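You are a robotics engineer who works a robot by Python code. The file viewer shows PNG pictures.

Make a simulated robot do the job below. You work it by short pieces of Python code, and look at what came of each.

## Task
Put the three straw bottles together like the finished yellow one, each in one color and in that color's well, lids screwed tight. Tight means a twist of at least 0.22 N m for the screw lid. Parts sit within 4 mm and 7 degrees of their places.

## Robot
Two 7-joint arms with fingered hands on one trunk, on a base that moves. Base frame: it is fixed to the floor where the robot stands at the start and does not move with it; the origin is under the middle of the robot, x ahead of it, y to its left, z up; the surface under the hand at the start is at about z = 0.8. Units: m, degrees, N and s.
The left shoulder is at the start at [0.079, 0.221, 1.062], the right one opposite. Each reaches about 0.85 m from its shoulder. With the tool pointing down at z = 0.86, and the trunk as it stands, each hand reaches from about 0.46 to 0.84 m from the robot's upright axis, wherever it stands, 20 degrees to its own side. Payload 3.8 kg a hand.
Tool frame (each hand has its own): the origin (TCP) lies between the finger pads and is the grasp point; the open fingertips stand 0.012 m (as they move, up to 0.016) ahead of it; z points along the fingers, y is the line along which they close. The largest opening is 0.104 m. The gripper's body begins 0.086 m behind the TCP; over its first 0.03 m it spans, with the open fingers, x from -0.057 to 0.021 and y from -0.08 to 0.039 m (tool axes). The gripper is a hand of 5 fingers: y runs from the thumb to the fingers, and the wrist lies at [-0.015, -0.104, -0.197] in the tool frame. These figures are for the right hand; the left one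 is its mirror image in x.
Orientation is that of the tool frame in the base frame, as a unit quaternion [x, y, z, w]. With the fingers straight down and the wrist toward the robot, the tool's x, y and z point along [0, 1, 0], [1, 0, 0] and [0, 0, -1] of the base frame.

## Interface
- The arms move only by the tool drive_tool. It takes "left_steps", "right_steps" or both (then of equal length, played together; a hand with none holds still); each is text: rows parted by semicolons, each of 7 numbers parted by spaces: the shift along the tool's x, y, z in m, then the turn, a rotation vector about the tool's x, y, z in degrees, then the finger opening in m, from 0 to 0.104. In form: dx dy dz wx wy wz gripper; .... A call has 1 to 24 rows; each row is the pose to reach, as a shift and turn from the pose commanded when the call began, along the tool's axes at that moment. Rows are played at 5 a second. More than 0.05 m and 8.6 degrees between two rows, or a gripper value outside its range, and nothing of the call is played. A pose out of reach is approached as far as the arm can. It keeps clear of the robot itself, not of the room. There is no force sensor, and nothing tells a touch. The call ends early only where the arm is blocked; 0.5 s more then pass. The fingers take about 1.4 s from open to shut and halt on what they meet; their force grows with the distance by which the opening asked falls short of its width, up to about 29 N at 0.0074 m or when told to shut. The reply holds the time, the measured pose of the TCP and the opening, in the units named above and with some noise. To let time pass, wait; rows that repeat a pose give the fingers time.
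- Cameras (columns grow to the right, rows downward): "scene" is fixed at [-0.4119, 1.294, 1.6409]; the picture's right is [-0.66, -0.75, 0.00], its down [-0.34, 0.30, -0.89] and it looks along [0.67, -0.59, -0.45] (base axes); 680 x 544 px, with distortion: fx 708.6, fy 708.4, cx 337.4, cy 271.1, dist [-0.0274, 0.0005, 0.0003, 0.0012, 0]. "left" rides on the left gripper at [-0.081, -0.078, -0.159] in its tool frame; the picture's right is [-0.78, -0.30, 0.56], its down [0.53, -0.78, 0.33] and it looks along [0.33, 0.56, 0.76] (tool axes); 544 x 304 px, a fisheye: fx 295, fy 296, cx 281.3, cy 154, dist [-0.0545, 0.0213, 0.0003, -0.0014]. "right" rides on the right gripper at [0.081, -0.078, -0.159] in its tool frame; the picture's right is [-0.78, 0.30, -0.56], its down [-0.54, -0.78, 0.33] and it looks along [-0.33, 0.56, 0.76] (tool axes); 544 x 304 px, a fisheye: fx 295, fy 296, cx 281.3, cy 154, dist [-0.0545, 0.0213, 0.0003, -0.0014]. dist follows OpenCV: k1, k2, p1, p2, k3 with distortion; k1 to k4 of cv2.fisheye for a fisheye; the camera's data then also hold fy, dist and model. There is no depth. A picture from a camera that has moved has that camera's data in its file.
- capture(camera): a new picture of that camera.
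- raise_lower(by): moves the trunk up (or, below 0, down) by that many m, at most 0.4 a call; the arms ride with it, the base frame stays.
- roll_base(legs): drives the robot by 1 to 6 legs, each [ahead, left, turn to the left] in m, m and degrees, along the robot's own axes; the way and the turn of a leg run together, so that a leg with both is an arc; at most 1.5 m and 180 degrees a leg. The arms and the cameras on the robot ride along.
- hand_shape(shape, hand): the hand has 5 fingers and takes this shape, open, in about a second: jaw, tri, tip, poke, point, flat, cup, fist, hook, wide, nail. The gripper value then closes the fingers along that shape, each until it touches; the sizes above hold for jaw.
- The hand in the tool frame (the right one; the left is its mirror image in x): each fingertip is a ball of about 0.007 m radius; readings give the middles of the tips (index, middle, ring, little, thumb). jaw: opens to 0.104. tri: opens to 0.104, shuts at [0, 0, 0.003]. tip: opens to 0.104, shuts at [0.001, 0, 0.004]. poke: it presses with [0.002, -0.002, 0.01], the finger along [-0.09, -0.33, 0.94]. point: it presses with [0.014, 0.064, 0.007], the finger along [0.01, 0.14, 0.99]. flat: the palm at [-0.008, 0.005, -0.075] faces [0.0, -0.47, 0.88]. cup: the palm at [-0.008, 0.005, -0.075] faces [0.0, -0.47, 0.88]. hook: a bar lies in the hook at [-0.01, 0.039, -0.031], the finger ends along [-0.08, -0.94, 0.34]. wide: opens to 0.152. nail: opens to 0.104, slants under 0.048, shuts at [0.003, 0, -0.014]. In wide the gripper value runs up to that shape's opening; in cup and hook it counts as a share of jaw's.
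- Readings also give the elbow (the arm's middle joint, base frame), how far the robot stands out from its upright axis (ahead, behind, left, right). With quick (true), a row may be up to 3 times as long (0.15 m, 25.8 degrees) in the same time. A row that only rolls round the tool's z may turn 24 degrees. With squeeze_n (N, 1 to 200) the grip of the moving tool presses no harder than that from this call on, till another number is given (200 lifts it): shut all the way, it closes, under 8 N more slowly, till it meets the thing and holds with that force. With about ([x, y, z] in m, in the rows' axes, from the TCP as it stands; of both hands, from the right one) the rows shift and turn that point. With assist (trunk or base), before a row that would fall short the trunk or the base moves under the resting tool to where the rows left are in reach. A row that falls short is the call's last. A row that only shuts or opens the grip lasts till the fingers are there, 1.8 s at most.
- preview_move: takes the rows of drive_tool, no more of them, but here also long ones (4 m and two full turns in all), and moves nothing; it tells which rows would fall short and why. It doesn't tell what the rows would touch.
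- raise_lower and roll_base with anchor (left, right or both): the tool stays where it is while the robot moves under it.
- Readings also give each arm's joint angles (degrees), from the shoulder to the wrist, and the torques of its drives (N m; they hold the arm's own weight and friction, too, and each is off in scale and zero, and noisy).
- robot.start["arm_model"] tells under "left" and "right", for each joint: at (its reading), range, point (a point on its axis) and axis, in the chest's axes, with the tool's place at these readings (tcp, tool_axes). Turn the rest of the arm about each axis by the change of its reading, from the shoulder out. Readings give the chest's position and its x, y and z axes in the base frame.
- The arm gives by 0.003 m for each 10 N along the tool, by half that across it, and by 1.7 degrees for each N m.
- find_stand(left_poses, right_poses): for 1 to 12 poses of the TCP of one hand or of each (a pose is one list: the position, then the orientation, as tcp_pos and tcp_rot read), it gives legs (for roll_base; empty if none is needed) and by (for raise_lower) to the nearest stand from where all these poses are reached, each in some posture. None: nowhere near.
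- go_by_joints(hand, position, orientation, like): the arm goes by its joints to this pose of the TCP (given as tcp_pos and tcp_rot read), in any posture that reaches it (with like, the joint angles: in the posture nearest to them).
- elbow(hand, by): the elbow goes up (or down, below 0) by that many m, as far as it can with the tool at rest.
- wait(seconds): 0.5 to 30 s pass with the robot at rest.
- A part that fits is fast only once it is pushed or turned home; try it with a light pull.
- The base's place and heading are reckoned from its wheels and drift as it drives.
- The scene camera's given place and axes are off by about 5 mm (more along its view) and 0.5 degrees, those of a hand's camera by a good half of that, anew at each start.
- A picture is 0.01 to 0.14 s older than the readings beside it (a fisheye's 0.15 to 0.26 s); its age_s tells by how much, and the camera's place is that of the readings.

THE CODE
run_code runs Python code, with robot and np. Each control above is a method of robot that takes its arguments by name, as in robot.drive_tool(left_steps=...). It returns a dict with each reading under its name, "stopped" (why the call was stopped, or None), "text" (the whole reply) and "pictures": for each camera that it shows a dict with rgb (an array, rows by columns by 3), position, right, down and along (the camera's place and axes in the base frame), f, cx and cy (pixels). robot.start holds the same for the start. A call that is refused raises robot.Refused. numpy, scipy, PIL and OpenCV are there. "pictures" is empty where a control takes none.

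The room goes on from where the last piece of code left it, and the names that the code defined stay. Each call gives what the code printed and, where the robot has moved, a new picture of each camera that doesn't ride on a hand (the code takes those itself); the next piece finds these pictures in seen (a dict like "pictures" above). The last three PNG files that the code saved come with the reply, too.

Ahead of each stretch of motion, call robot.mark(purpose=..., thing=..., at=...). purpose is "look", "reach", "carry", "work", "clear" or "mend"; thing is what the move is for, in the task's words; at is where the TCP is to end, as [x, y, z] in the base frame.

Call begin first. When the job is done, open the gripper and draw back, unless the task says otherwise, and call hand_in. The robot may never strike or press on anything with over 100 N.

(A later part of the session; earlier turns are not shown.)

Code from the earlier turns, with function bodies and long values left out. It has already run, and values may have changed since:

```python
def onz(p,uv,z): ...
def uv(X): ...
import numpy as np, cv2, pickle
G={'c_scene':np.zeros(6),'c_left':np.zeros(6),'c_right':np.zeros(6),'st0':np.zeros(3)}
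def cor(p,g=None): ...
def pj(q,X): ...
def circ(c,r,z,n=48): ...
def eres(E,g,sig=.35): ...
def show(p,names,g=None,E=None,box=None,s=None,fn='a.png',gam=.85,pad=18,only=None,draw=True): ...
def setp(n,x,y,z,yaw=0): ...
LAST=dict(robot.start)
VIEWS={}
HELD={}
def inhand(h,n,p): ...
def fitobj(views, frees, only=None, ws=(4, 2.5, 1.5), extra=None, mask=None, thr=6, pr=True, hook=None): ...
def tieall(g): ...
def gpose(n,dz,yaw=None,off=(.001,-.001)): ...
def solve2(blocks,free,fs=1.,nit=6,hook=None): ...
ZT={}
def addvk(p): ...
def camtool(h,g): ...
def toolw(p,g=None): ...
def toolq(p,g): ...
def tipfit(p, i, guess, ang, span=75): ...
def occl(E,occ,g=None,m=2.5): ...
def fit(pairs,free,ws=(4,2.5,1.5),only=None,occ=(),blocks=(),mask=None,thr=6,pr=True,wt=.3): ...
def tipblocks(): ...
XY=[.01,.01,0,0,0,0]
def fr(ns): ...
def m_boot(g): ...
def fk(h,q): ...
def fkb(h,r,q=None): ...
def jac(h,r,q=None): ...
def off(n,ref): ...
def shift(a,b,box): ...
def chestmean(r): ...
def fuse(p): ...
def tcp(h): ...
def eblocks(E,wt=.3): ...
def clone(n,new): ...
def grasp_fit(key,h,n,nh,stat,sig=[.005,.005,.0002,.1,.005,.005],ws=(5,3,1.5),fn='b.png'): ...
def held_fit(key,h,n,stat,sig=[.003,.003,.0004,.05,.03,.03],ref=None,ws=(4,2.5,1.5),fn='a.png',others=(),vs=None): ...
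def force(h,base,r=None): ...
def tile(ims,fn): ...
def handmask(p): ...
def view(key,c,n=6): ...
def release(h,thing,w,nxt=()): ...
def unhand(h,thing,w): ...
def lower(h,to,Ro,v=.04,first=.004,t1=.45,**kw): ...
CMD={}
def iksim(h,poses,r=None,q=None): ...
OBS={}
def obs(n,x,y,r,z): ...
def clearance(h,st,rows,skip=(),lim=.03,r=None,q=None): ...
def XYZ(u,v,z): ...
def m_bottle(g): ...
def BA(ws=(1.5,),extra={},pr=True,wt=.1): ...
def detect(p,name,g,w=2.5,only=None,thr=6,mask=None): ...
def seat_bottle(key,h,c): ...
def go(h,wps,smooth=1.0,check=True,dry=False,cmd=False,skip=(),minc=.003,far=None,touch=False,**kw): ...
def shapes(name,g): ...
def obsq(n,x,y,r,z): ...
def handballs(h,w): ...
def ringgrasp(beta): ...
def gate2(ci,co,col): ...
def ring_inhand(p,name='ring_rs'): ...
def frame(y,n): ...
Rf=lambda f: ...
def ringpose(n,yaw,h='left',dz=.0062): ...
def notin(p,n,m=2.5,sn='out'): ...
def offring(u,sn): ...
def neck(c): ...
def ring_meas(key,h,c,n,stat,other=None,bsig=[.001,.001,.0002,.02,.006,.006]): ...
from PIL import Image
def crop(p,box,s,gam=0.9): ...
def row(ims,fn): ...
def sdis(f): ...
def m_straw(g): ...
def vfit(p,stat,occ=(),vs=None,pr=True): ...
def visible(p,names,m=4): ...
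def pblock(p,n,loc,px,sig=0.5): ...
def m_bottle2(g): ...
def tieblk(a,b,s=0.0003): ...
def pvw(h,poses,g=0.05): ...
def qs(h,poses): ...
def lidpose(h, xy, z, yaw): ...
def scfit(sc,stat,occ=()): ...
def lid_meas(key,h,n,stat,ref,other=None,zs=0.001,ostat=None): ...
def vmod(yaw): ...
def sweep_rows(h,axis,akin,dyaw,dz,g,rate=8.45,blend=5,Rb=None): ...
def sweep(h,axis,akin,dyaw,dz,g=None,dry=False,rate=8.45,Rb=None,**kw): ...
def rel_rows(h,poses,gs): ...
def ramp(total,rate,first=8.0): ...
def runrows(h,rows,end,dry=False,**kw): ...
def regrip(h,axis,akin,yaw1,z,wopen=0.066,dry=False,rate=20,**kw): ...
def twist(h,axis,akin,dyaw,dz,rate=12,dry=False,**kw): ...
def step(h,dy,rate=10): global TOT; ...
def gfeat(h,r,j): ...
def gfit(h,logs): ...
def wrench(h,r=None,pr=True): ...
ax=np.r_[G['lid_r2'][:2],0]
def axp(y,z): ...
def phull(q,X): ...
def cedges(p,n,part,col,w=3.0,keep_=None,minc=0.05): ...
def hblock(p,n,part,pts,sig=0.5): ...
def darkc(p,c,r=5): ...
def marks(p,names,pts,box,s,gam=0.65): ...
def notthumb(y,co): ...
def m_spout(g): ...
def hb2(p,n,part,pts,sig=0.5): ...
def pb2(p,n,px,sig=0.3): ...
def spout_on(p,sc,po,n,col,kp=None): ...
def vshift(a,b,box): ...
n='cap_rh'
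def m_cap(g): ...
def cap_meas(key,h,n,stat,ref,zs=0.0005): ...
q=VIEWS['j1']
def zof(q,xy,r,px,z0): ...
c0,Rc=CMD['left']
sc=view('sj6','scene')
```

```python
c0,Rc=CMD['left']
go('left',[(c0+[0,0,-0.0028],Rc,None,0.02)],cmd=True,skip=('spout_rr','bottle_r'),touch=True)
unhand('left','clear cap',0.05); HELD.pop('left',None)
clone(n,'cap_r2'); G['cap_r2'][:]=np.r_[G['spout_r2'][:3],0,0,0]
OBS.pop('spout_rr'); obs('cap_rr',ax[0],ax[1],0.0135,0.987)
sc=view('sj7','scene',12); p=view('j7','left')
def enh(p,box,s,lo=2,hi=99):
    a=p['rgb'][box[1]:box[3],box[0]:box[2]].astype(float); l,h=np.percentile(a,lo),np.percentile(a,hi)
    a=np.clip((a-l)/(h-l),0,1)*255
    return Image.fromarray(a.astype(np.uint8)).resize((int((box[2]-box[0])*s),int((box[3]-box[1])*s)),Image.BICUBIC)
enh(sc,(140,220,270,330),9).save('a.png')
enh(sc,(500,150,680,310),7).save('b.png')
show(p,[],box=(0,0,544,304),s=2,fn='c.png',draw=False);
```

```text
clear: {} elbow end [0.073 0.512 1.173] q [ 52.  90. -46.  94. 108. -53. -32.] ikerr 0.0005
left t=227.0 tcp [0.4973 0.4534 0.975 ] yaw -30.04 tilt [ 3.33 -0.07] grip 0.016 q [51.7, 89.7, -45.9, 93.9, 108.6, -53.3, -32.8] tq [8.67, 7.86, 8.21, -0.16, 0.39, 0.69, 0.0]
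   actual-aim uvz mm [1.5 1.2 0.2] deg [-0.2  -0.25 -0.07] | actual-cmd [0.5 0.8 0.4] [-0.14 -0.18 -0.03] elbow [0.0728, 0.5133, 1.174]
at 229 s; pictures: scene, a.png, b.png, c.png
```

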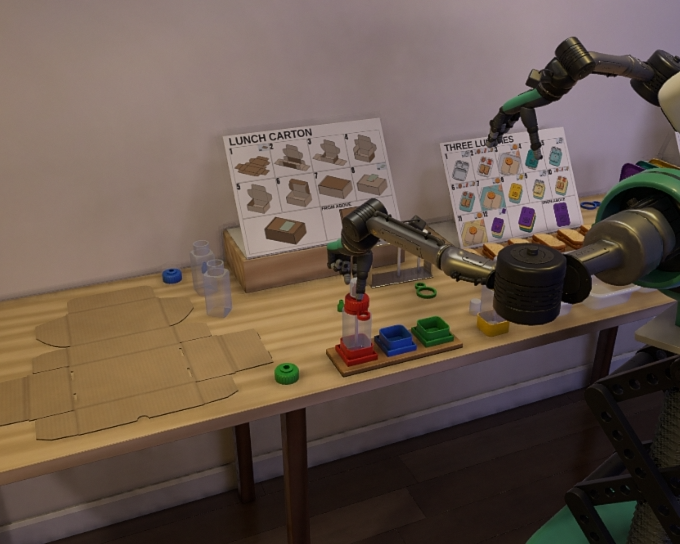

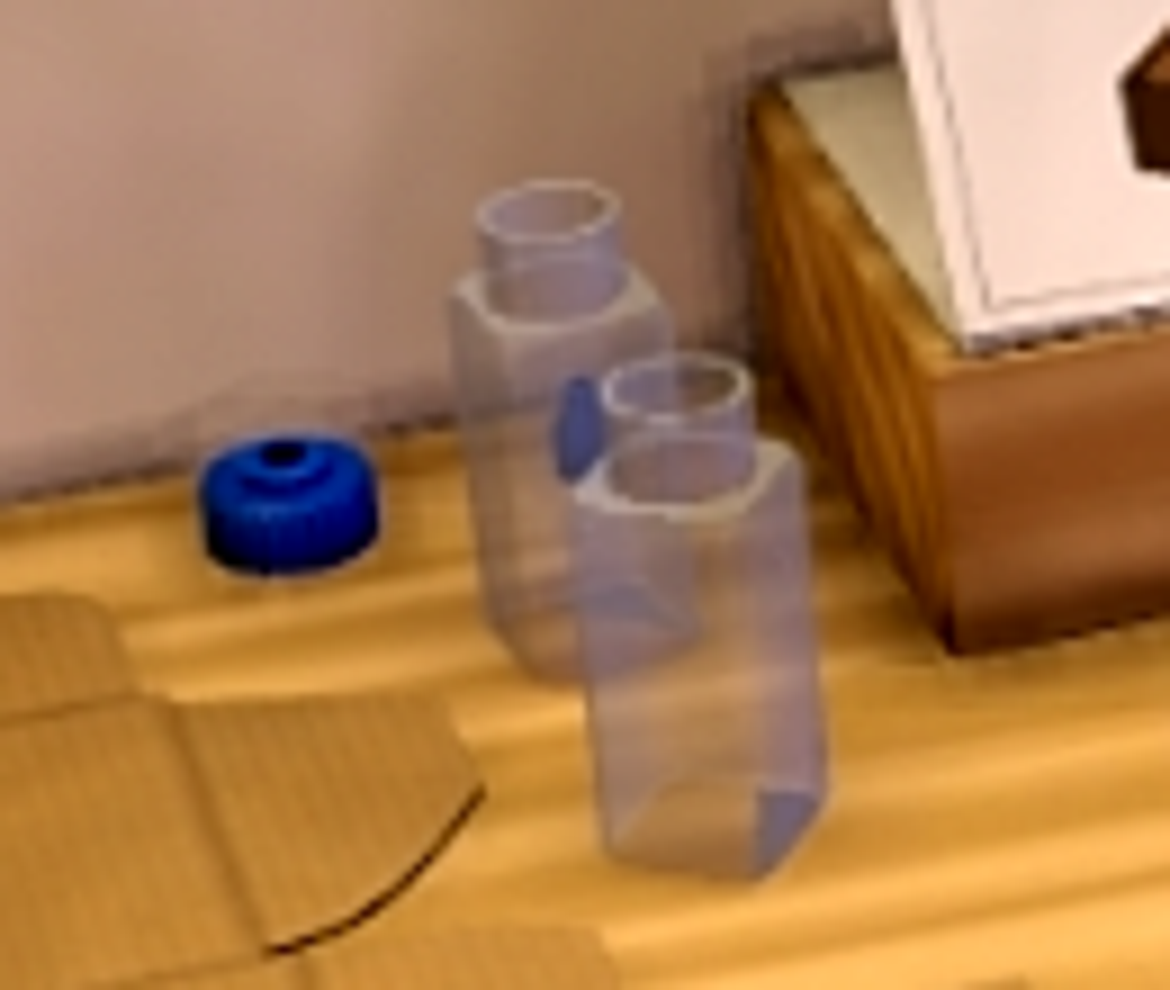

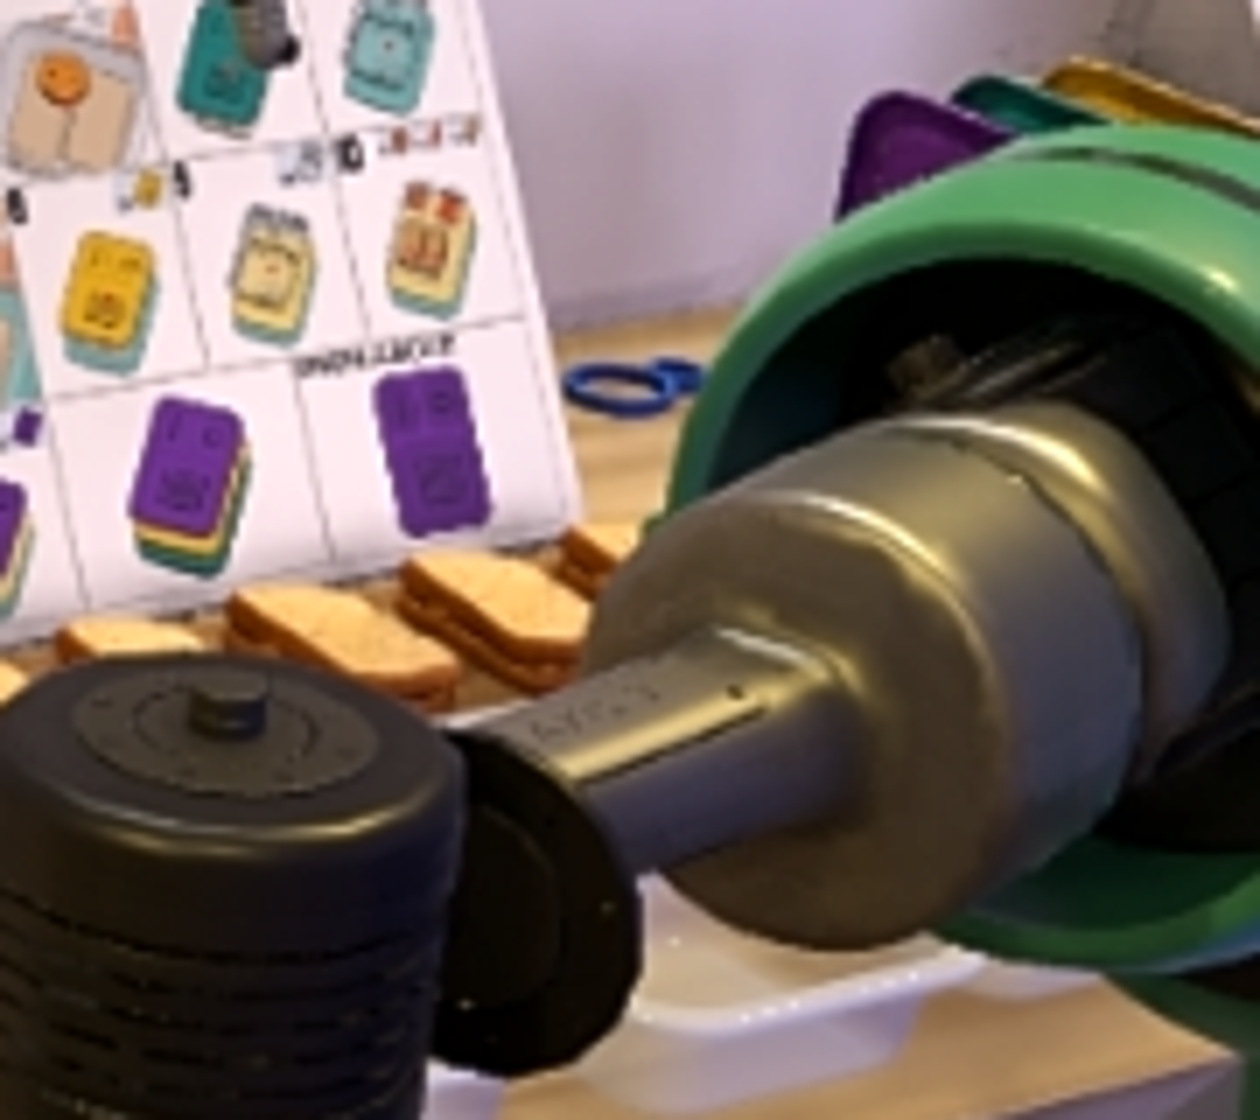

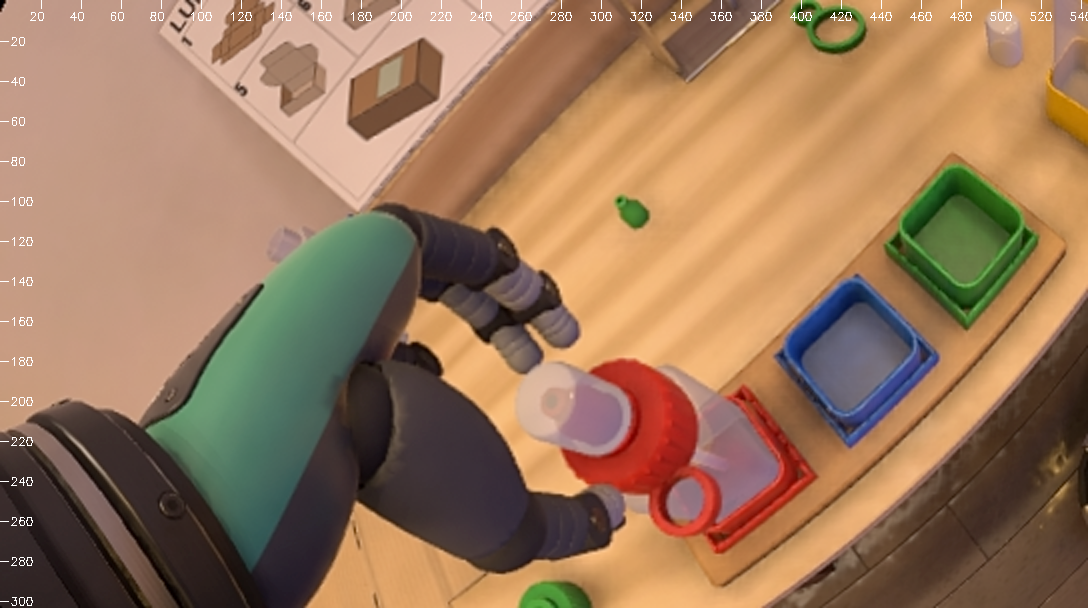

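```python
row([enh(VIEWS['e1'],(0,0,544,304),2)],'a.png')
row([enh(VIEWS['h9'],(60,0,300,150),5)],'b.png')
row([enh(VIEWS['0scene'],(420,130,680,360),5)],'c.png')
```

```text
at 229 s; pictures: a.png, b.png, c.png
```

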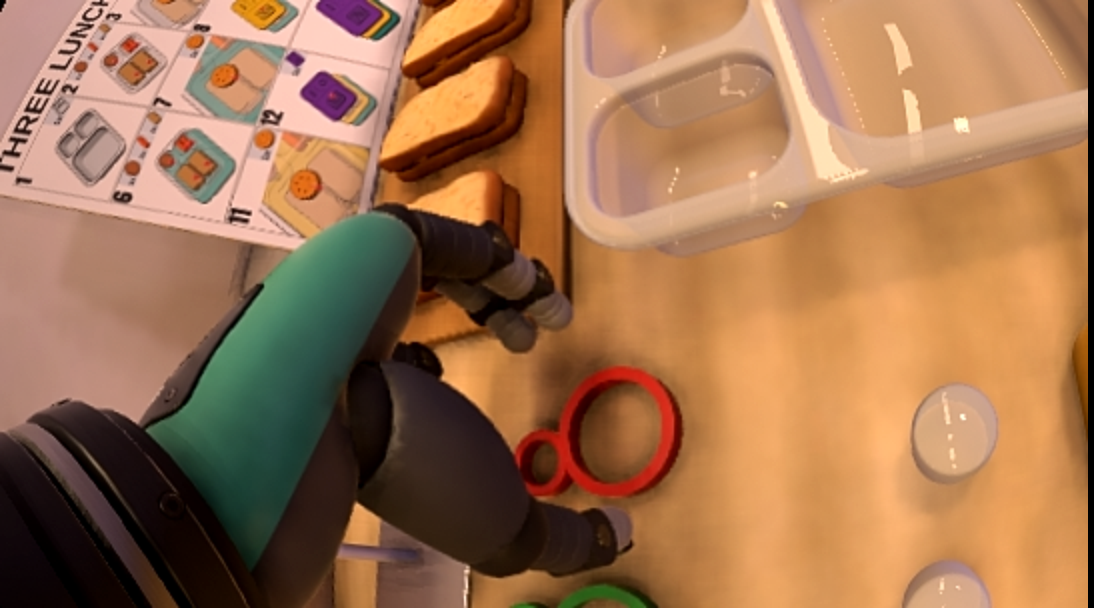

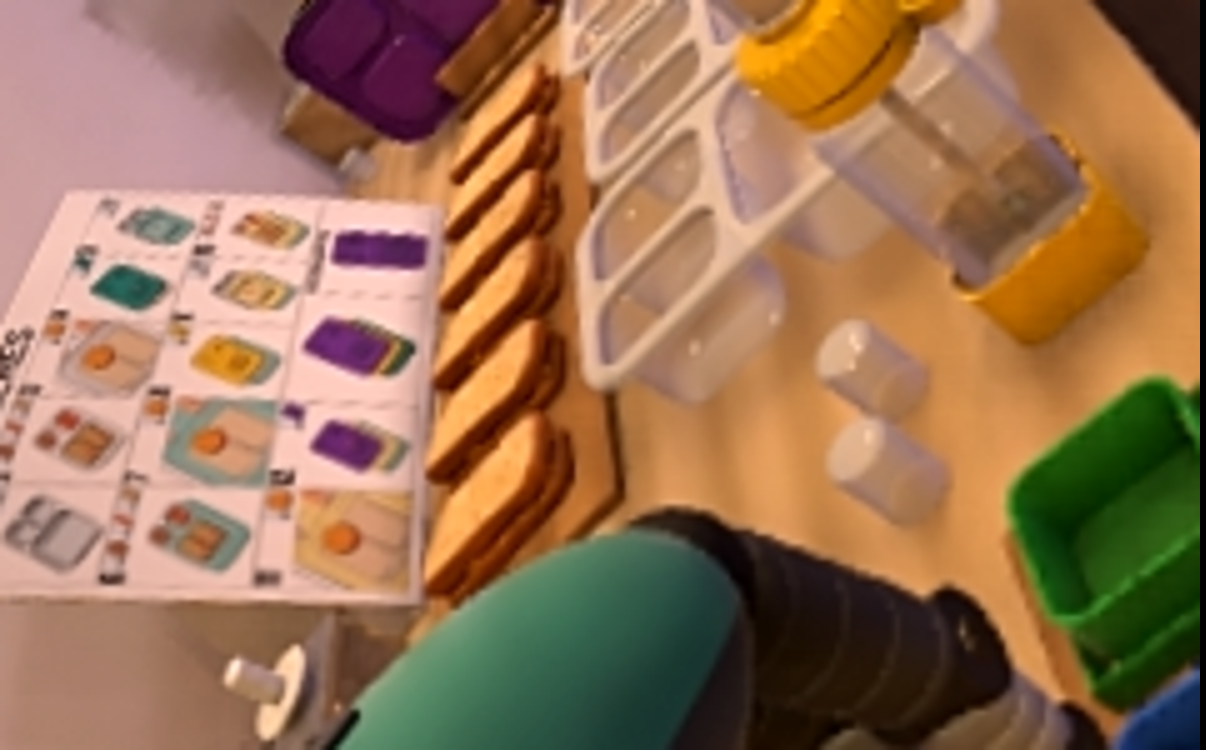

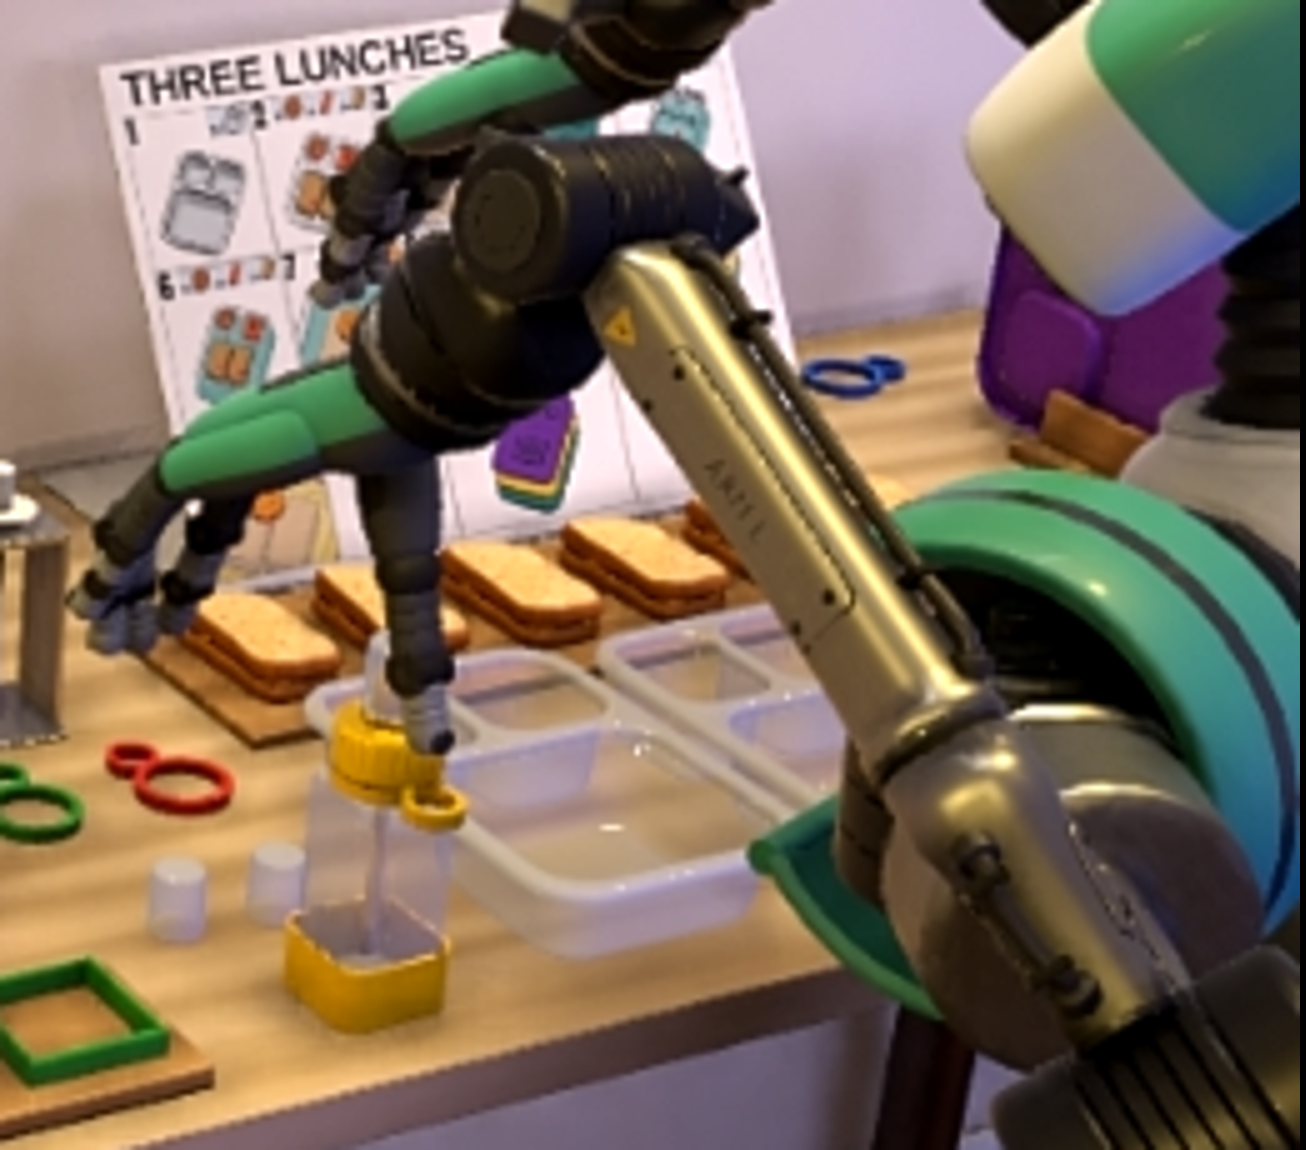

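```python
row([enh(VIEWS['h9'],(105,5,165,55),12),enh(VIEWS['h8'],(105,5,165,55),12)],'a.png')
for k in ['h8','h9']:
    X=onz(cor(VIEWS[k]),(131.3,32.6),0.815); print(k,X,uv(X))
print('blue ring', onz(cor(VIEWS['0scene']),(588.5,205.5),0.804), uv(onz(cor(VIEWS['0scene']),(588.5,205.5),0.804)))
for k in ['sj7','0scene']:
    print(pj(cor(VIEWS[k]),X[None]))
```

```text
h8 [ 0.5822 -0.8311  0.815 ] [ 0.8158 -0.6034  0.815 ]
h9 [ 0.5822 -0.8102  0.815 ] [ 0.8092 -0.5836  0.815 ]
blue ring [ 0.6353 -0.6742  0.804 ] [ 0.8164 -0.4377  0.804 ]
[[626.5776 196.434 ]]
[[626.5776 196.434 ]]
at 229 s; pictures: a.png
```

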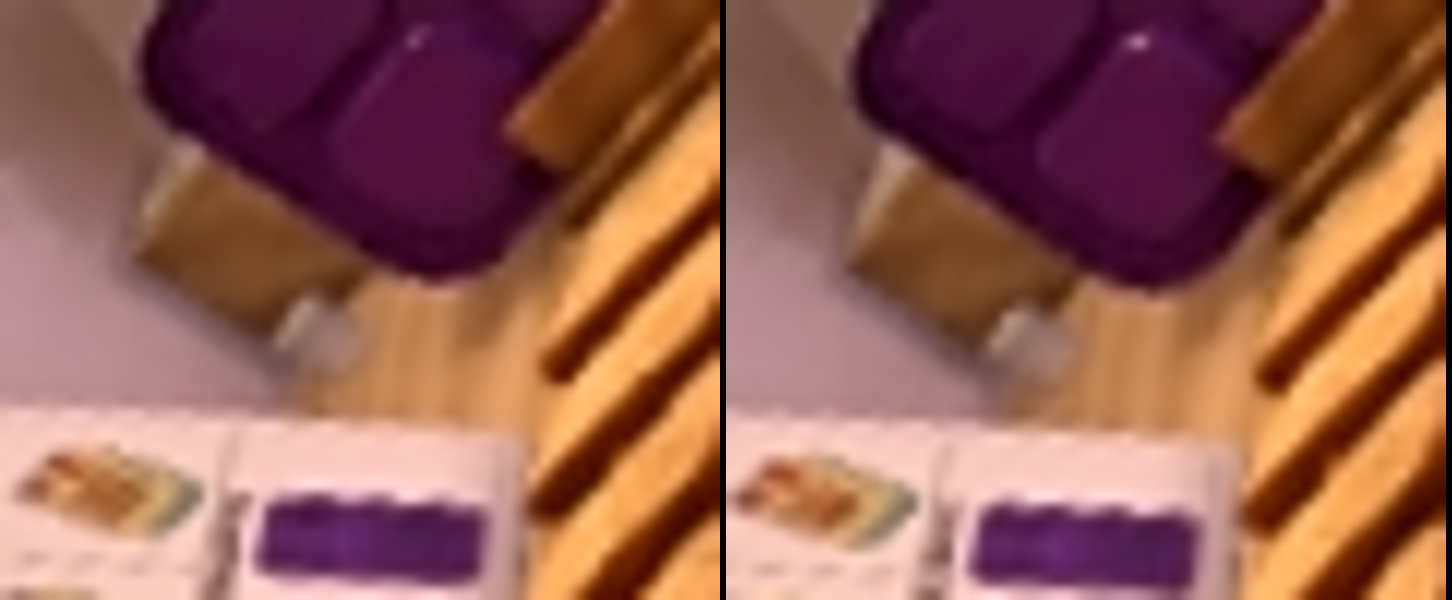

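```python
print([k for k in G if k.startswith('bottle') or k.endswith('_b')])
scs=VIEWS['sj7']
Xb2=onz(cor(scs),(218.5,262.8),0.8002+0.1285); Xb3=onz(cor(scs),(200.5,243.3),0.8002+0.1285); print(Xb2,Xb3,uv(Xb2),uv(Xb3))
Xl=onz(cor(scs),(171.3,270.2),0.8002+0.0253); Xs=onz(cor(scs),(204.2,262.3),0.8002+0.0276); print(Xl,Xs,uv(Xl),uv(Xs))
best={}
for nm,X in [('bottle_2',Xb2),('bottle_3',Xb3)]:
    res=[]
    for y in range(-45,45,15):
        setp(nm,X[0],X[1],0.8002,y)
        E=fit([(scs,[nm])],{nm:(None,[0.004,0.004,0,0.2,0,0])},ws=(2,1.2),pr=False,thr=2,only={'bottle':['out','neck','lip','top']},wt=0.1)
        res.append((sum(len(e[3]) for e in E),round(float(np.median(abs(eres(E,G)))),3),G[nm].copy()))
    for r_ in res: print(nm,r_[0],r_[1],r_[2][:2],np.degrees(r_[2][3]).round(1))
    best[nm]=res
```

```text
['well_b', 'boot_b', 'lid_b', 'bottle_1', 'bottle_1x', 'bottle_r', 'bottle_t', 'bottle_rx', 'bottle_y', 'bottle_r2']
[0.8495 0.5518 0.9287] [0.9682 0.5265 0.9287] [0.6305 0.7928 0.9287] [0.7511 0.8066 0.9287]
[1.0766 0.5577 0.8255] [1.0553 0.4731 0.8278] [0.8439 0.8705 0.8255] [0.8506 0.7835 0.8278]
bottle_2 65 1.377 [0.8503 0.5523] -38.6
bottle_2 87 1.69 [0.8525 0.5533] -29.0
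bottle_2 70 1.213 [0.8512 0.552 ] -21.7
bottle_2 78 1.192 [0.851  0.5516] 3.1
bottle_2 85 1.323 [0.8521 0.5518] 11.9
bottle_2 81 1.572 [0.8515 0.5513] 20.0
bottle_3 109 0.664 [0.9706 0.5249] -48.9
bottle_3 100 1.23 [0.9707 0.5263] -40.5
bottle_3 121 0.635 [0.9691 0.526 ] -10.3
bottle_3 122 0.616 [0.9691 0.526 ] -9.4
bottle_3 123 0.701 [0.9688 0.5262] -8.1
bottle_3 110 0.609 [0.9706 0.5249] 39.9
at 229 s; pictures: none, as the robot has not moved
```

```python
for nm,px in [('b2 front-left',(207.3,314.8)),('b2 front-right',(225,317.3)),('b2 right',(231.5,308.7)),('b2 back',(215,306))]:
    X=onz(cor(scs),px,0.8002); print(nm,X, np.degrees(np.arctan2(X[1]-0.552,X[0]-0.851)).round(0))
setp('bottle_2',0.851,0.552,0.8002,-40); setp('bottle_3',0.9691,0.526,0.8002,-10)
q=VIEWS['i1']; q2=VIEWS['i2']
a=show(scs,['bottle_2','bottle_3'],box=(180,232,245,325),s=9,fn='a.png',gam=0.7)
b=show(q,['bottle_2','bottle_3'],box=(130,0,220,60),s=8,fn='a.png',gam=0.8); tile([a,b],'a.png')
res=[]
for k,q in VIEWS.items():
    if q['cam']=='scene': continue
    v=visible(q,['bottle_2','bottle_3'])
    if v: res.append((k,v,pj(cor(q),G[v[0]][None,:3]).round().tolist()))
print(res)
```

```text
b2 front-left [0.8618 0.5871 0.8002] 73.0
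b2 front-right [0.8246 0.5624 0.8002] 159.0
b2 right [0.8479 0.5289 0.8002] -98.0
b2 back [0.885  0.5512 0.8002] -1.0
[('0left', ['bottle_2', 'bottle_3'], [[228.0, 71.0]]), ('a1', ['bottle_2', 'bottle_3'], [[189.0, 173.0]]), ('a2', ['bottle_2', 'bottle_3'], [[152.0, 163.0]]), ('a3', ['bottle_2', 'bottle_3'], [[152.0, 163.0]]), ('a4', ['bottle_2', 'bottle_3'], [[111.0, 170.0]]), ('a5', ['bottle_2', 'bottle_3'], [[103.0, 166.0]]), ('a6', ['bottle_2', 'bottle_3'], [[91.0, 162.0]]), ('a7', ['bottle_2', 'bottle_3'], [[101.0, 166.0]]), ('b1', ['bottle_2', 'bottle_3'], [[92.0, 271.0]]), ('b2', ['bottle_2', 'bottle_3'], [[92.0, 271.0]]), ('b3', ['bottle_2', 'bottle_3'], [[156.0, 115.0]]), ('b4', ['bottle_2', 'bottle_3'], [[149.0, 110.0]]), ('b5', ['bottle_2', 'bottle_3'], [[149.0, 110.0]]), ('c1', ['bottle_2', 'bottle_3'], [[132.0, 192.0]]), ('c2', ['bottle_2', 'bottle_3'], [[132.0, 192.0]]), ('c3', ['bottle_2', 'bottle_3'], [[128.0, 145.0]]), ('c4', ['bottle_2', 'bottle_3'], [[119.0, 144.0]]), ('c5', ['bottle_2', 'bottle_3'], [[98.0, 135.0]]), ('c6', ['bottle_2', 'bottle_3'], [[98.0, 135.0]]), ('d1', ['bottle_2', 'bottle_3'], [[210.0, 182.0]]), ('d2', ['bottle_2', 'bottle_3'], [[207.0, 180.0]]), ('d3', ['bottle_2', 'bottle_3'], [[194.0, 131.0]]), ('d4', ['bottle_2', 'bottle_3'], [[182.0, 126.0]]), ('d5', ['bottle_2', 'bottle_3'], [[182.0, 127.0]]), ('d6', ['bottle_2', 'bottle_3'], [[182.0, 127.0]]), ('d7', ['bottle_2', 'bottle_3'], [[219.0, 144.0]]), ('e4', ['bottle_2', 'bottle_3'], [[314.0, 87.0]]), ('e5', ['bottle_2', 'bottle_3'], [[312.0, 84.0]]), ('e6', ['bottle_2', 'bottle_3'], [[312.0, 83.0]]), ('e7', ['bottle_2', 'bottle_3'], [[329.0, 90.0]]), ('e8', ['bottle_2', 'bottle_3'], [[51.0, 226.0]]), ('e9', ['bottle_2', 'bottle_3'], [[52.0, 226.0]]), ('f1', ['bottle_2', 'bottle_3'],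 [[145.0, 98.0]]), ('g1', ['bottle_3'], [[154.0, 248.0]]), ('g2', ['bottle_3'], [[138.0, 244.0]]), ('g3', ['bottle_2', 'bottle_3'], [[302.0, 82.0]]), ('g4', ['bottle_2', 'bottle_3'], [[278.0, 56.0]]), ('g5', ['bottle_2', 'bottle_3'], [[275.0, 54.0]]), ('h3', ['bottle_2'], [[521.0, 22.0]]), ('h4', ['bottle_2'], [[520.0, 16.0]]), ('h5', ['bottle_2'], [[520.0, 15.0]]), ('h10', ['bottle_2'], [[305.0, 14.0]]), ('h13', ['bottle_2', 'bottle_3'], [[154.0, 229.0]]), ('i1', ['bottle_2'], [[196.0, 31.0]]), ('i2', ['bottle_2'], [[183.0, 18.0]]), ('i3', ['bottle_2'], [[320.0, 32.0]]), ('i4', ['bottle_2'], [[319.0, 26.0]]), ('i5', ['bottle_2'], [[318.0, 26.0]]), ('i6', ['bottle_2'], [[319.0, 25.0]]), ('i7', ['bottle_2'], [[318.0, 24.0]]), ('j3', ['bottle_2', 'bottle_3'], [[203.0, 179.0]]), ('j4', ['bottle_2', 'bottle_3'], [[199.0, 177.0]]), ('j5', ['bottle_2', 'bottle_3'], [[199.0, 177.0]]), ('j6', ['bottle_2', 'bottle_3'], [[199.0, 177.0]]), ('j7', ['bottle_2', 'bottle_3'], [[198.0, 177.0]])]
at 229 s; pictures: a.png
```

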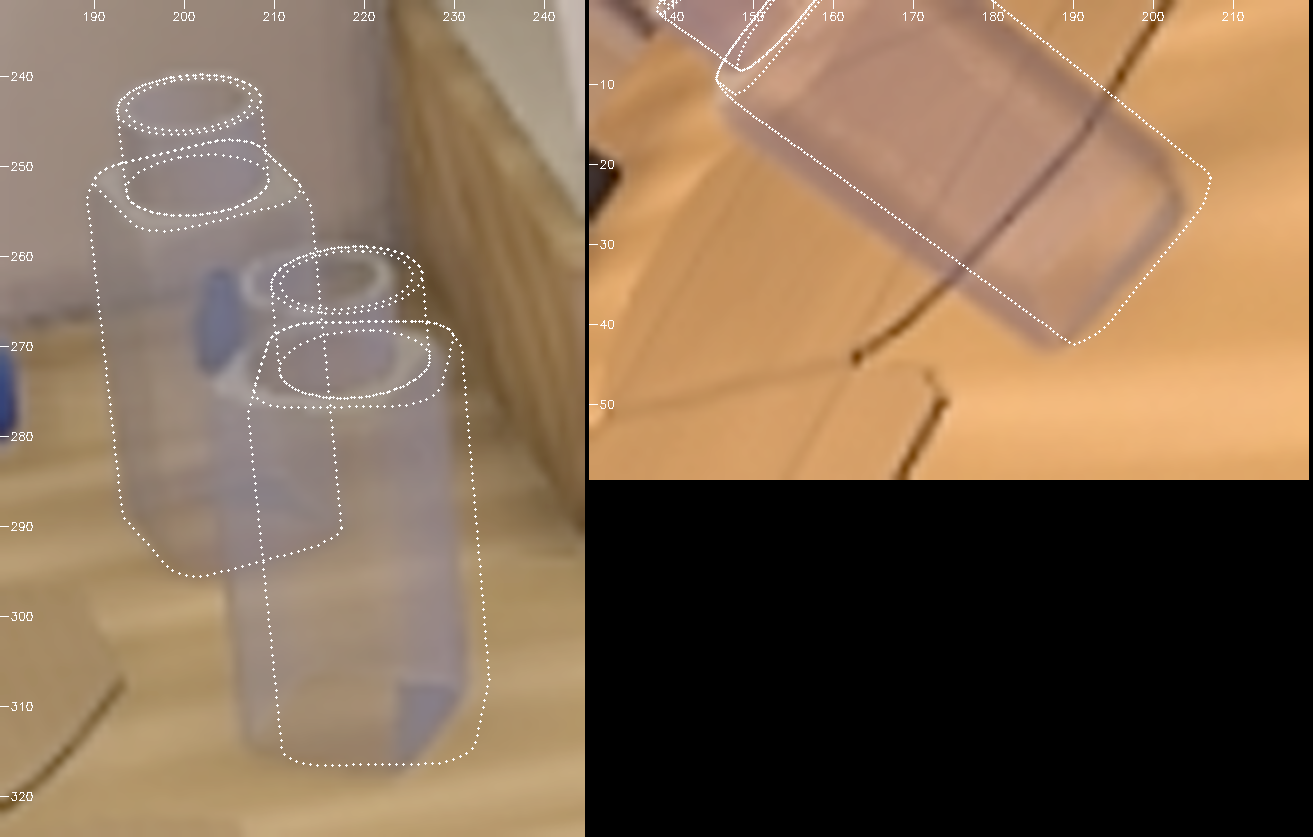

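```python
X=onz(cor(scs),(214.7,262.8),0.8002+0.1285); setp('bottle_2',X[0],X[1],0.8002,30)
setp('lid_b',Xl[0],Xl[1],0.8002); setp('spout_b',Xs[0],Xs[1],0.8002)
for k in ['bottle_2','bottle_3','lid_b','spout_b']: ZT[k]='zt'
vs=[scs]+[VIEWS[k] for k in ['g3','e5','e7','i1','0left']]
prs=[(q,visible(q,['bottle_2','bottle_3'])) for q in vs]
E=fit(prs,{'bottle_2':(None,[0.004,0.004,0,0.2,0,0]),'bottle_3':(None,[0.004,0.004,0,0.2,0,0])},ws=(2,1.5,1.2),thr=2,only={'bottle':['out','neck','lip']},wt=0.1)
fit([(scs,['lid_b']),(VIEWS['g3'],['lid_b'])],{'lid_b':(None,XY)},ws=(2,1.2),only={'lid':['out']})
NB=['bottle_2','bottle_3','lid_b','spout_b']
a=show(scs,NB,box=(155,232,245,325),s=8,fn='a.png',gam=0.7)
b=show(VIEWS['g3'],NB,box=(240,10,330,103),s=8,fn='a.png',gam=0.8); tile([a,b],'a.png')
a=show(VIEWS['g3'],[],box=(230,0,340,110),s=8,fn='b.png',gam=0.8,draw=False); b=show(VIEWS['e5'],NB,box=(260,20,370,130),s=8,fn='b.png'); tile([a,b],'b.png')
for k in NB: print(k,G[k][:2],uv(G[k][:3]),np.degrees(G[k][3])+18.5)
```

```text
med res 0.356 n 1074
bottle_2 [0.856  0.558  0.8002] [34.27  0.    0.  ] moved [ 0.7 -0.2  0. ] sd [0.3 0.2 0. ] [0.82 0.   0.  ]
bottle_3 [0.9695 0.5257 0.8002] [-9.91  0.    0.  ] moved [ 0.4 -0.3  0. ] sd [0.48 0.23 0.  ] [1.62 0.   0.  ]
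med res 0.108 n 85
lid_b [1.078  0.558  0.8002] [0. 0. 0.] moved [1.5 0.3 0. ] sd [0.48 0.31 0.  ] [0. 0. 0.]
bottle_2 [0.856 0.558] [0.6347 0.8008 0.8002] 52.768445314409114
bottle_3 [0.9695 0.5257] [0.7526 0.8061 0.8002] 8.588147625324867
lid_b [1.078 0.558] [0.8453 0.8713 0.8002] 18.5
spout_b [1.0553 0.4731] [0.8506 0.7835 0.8002] 18.5
at 229 s; pictures: a.png, b.png
```

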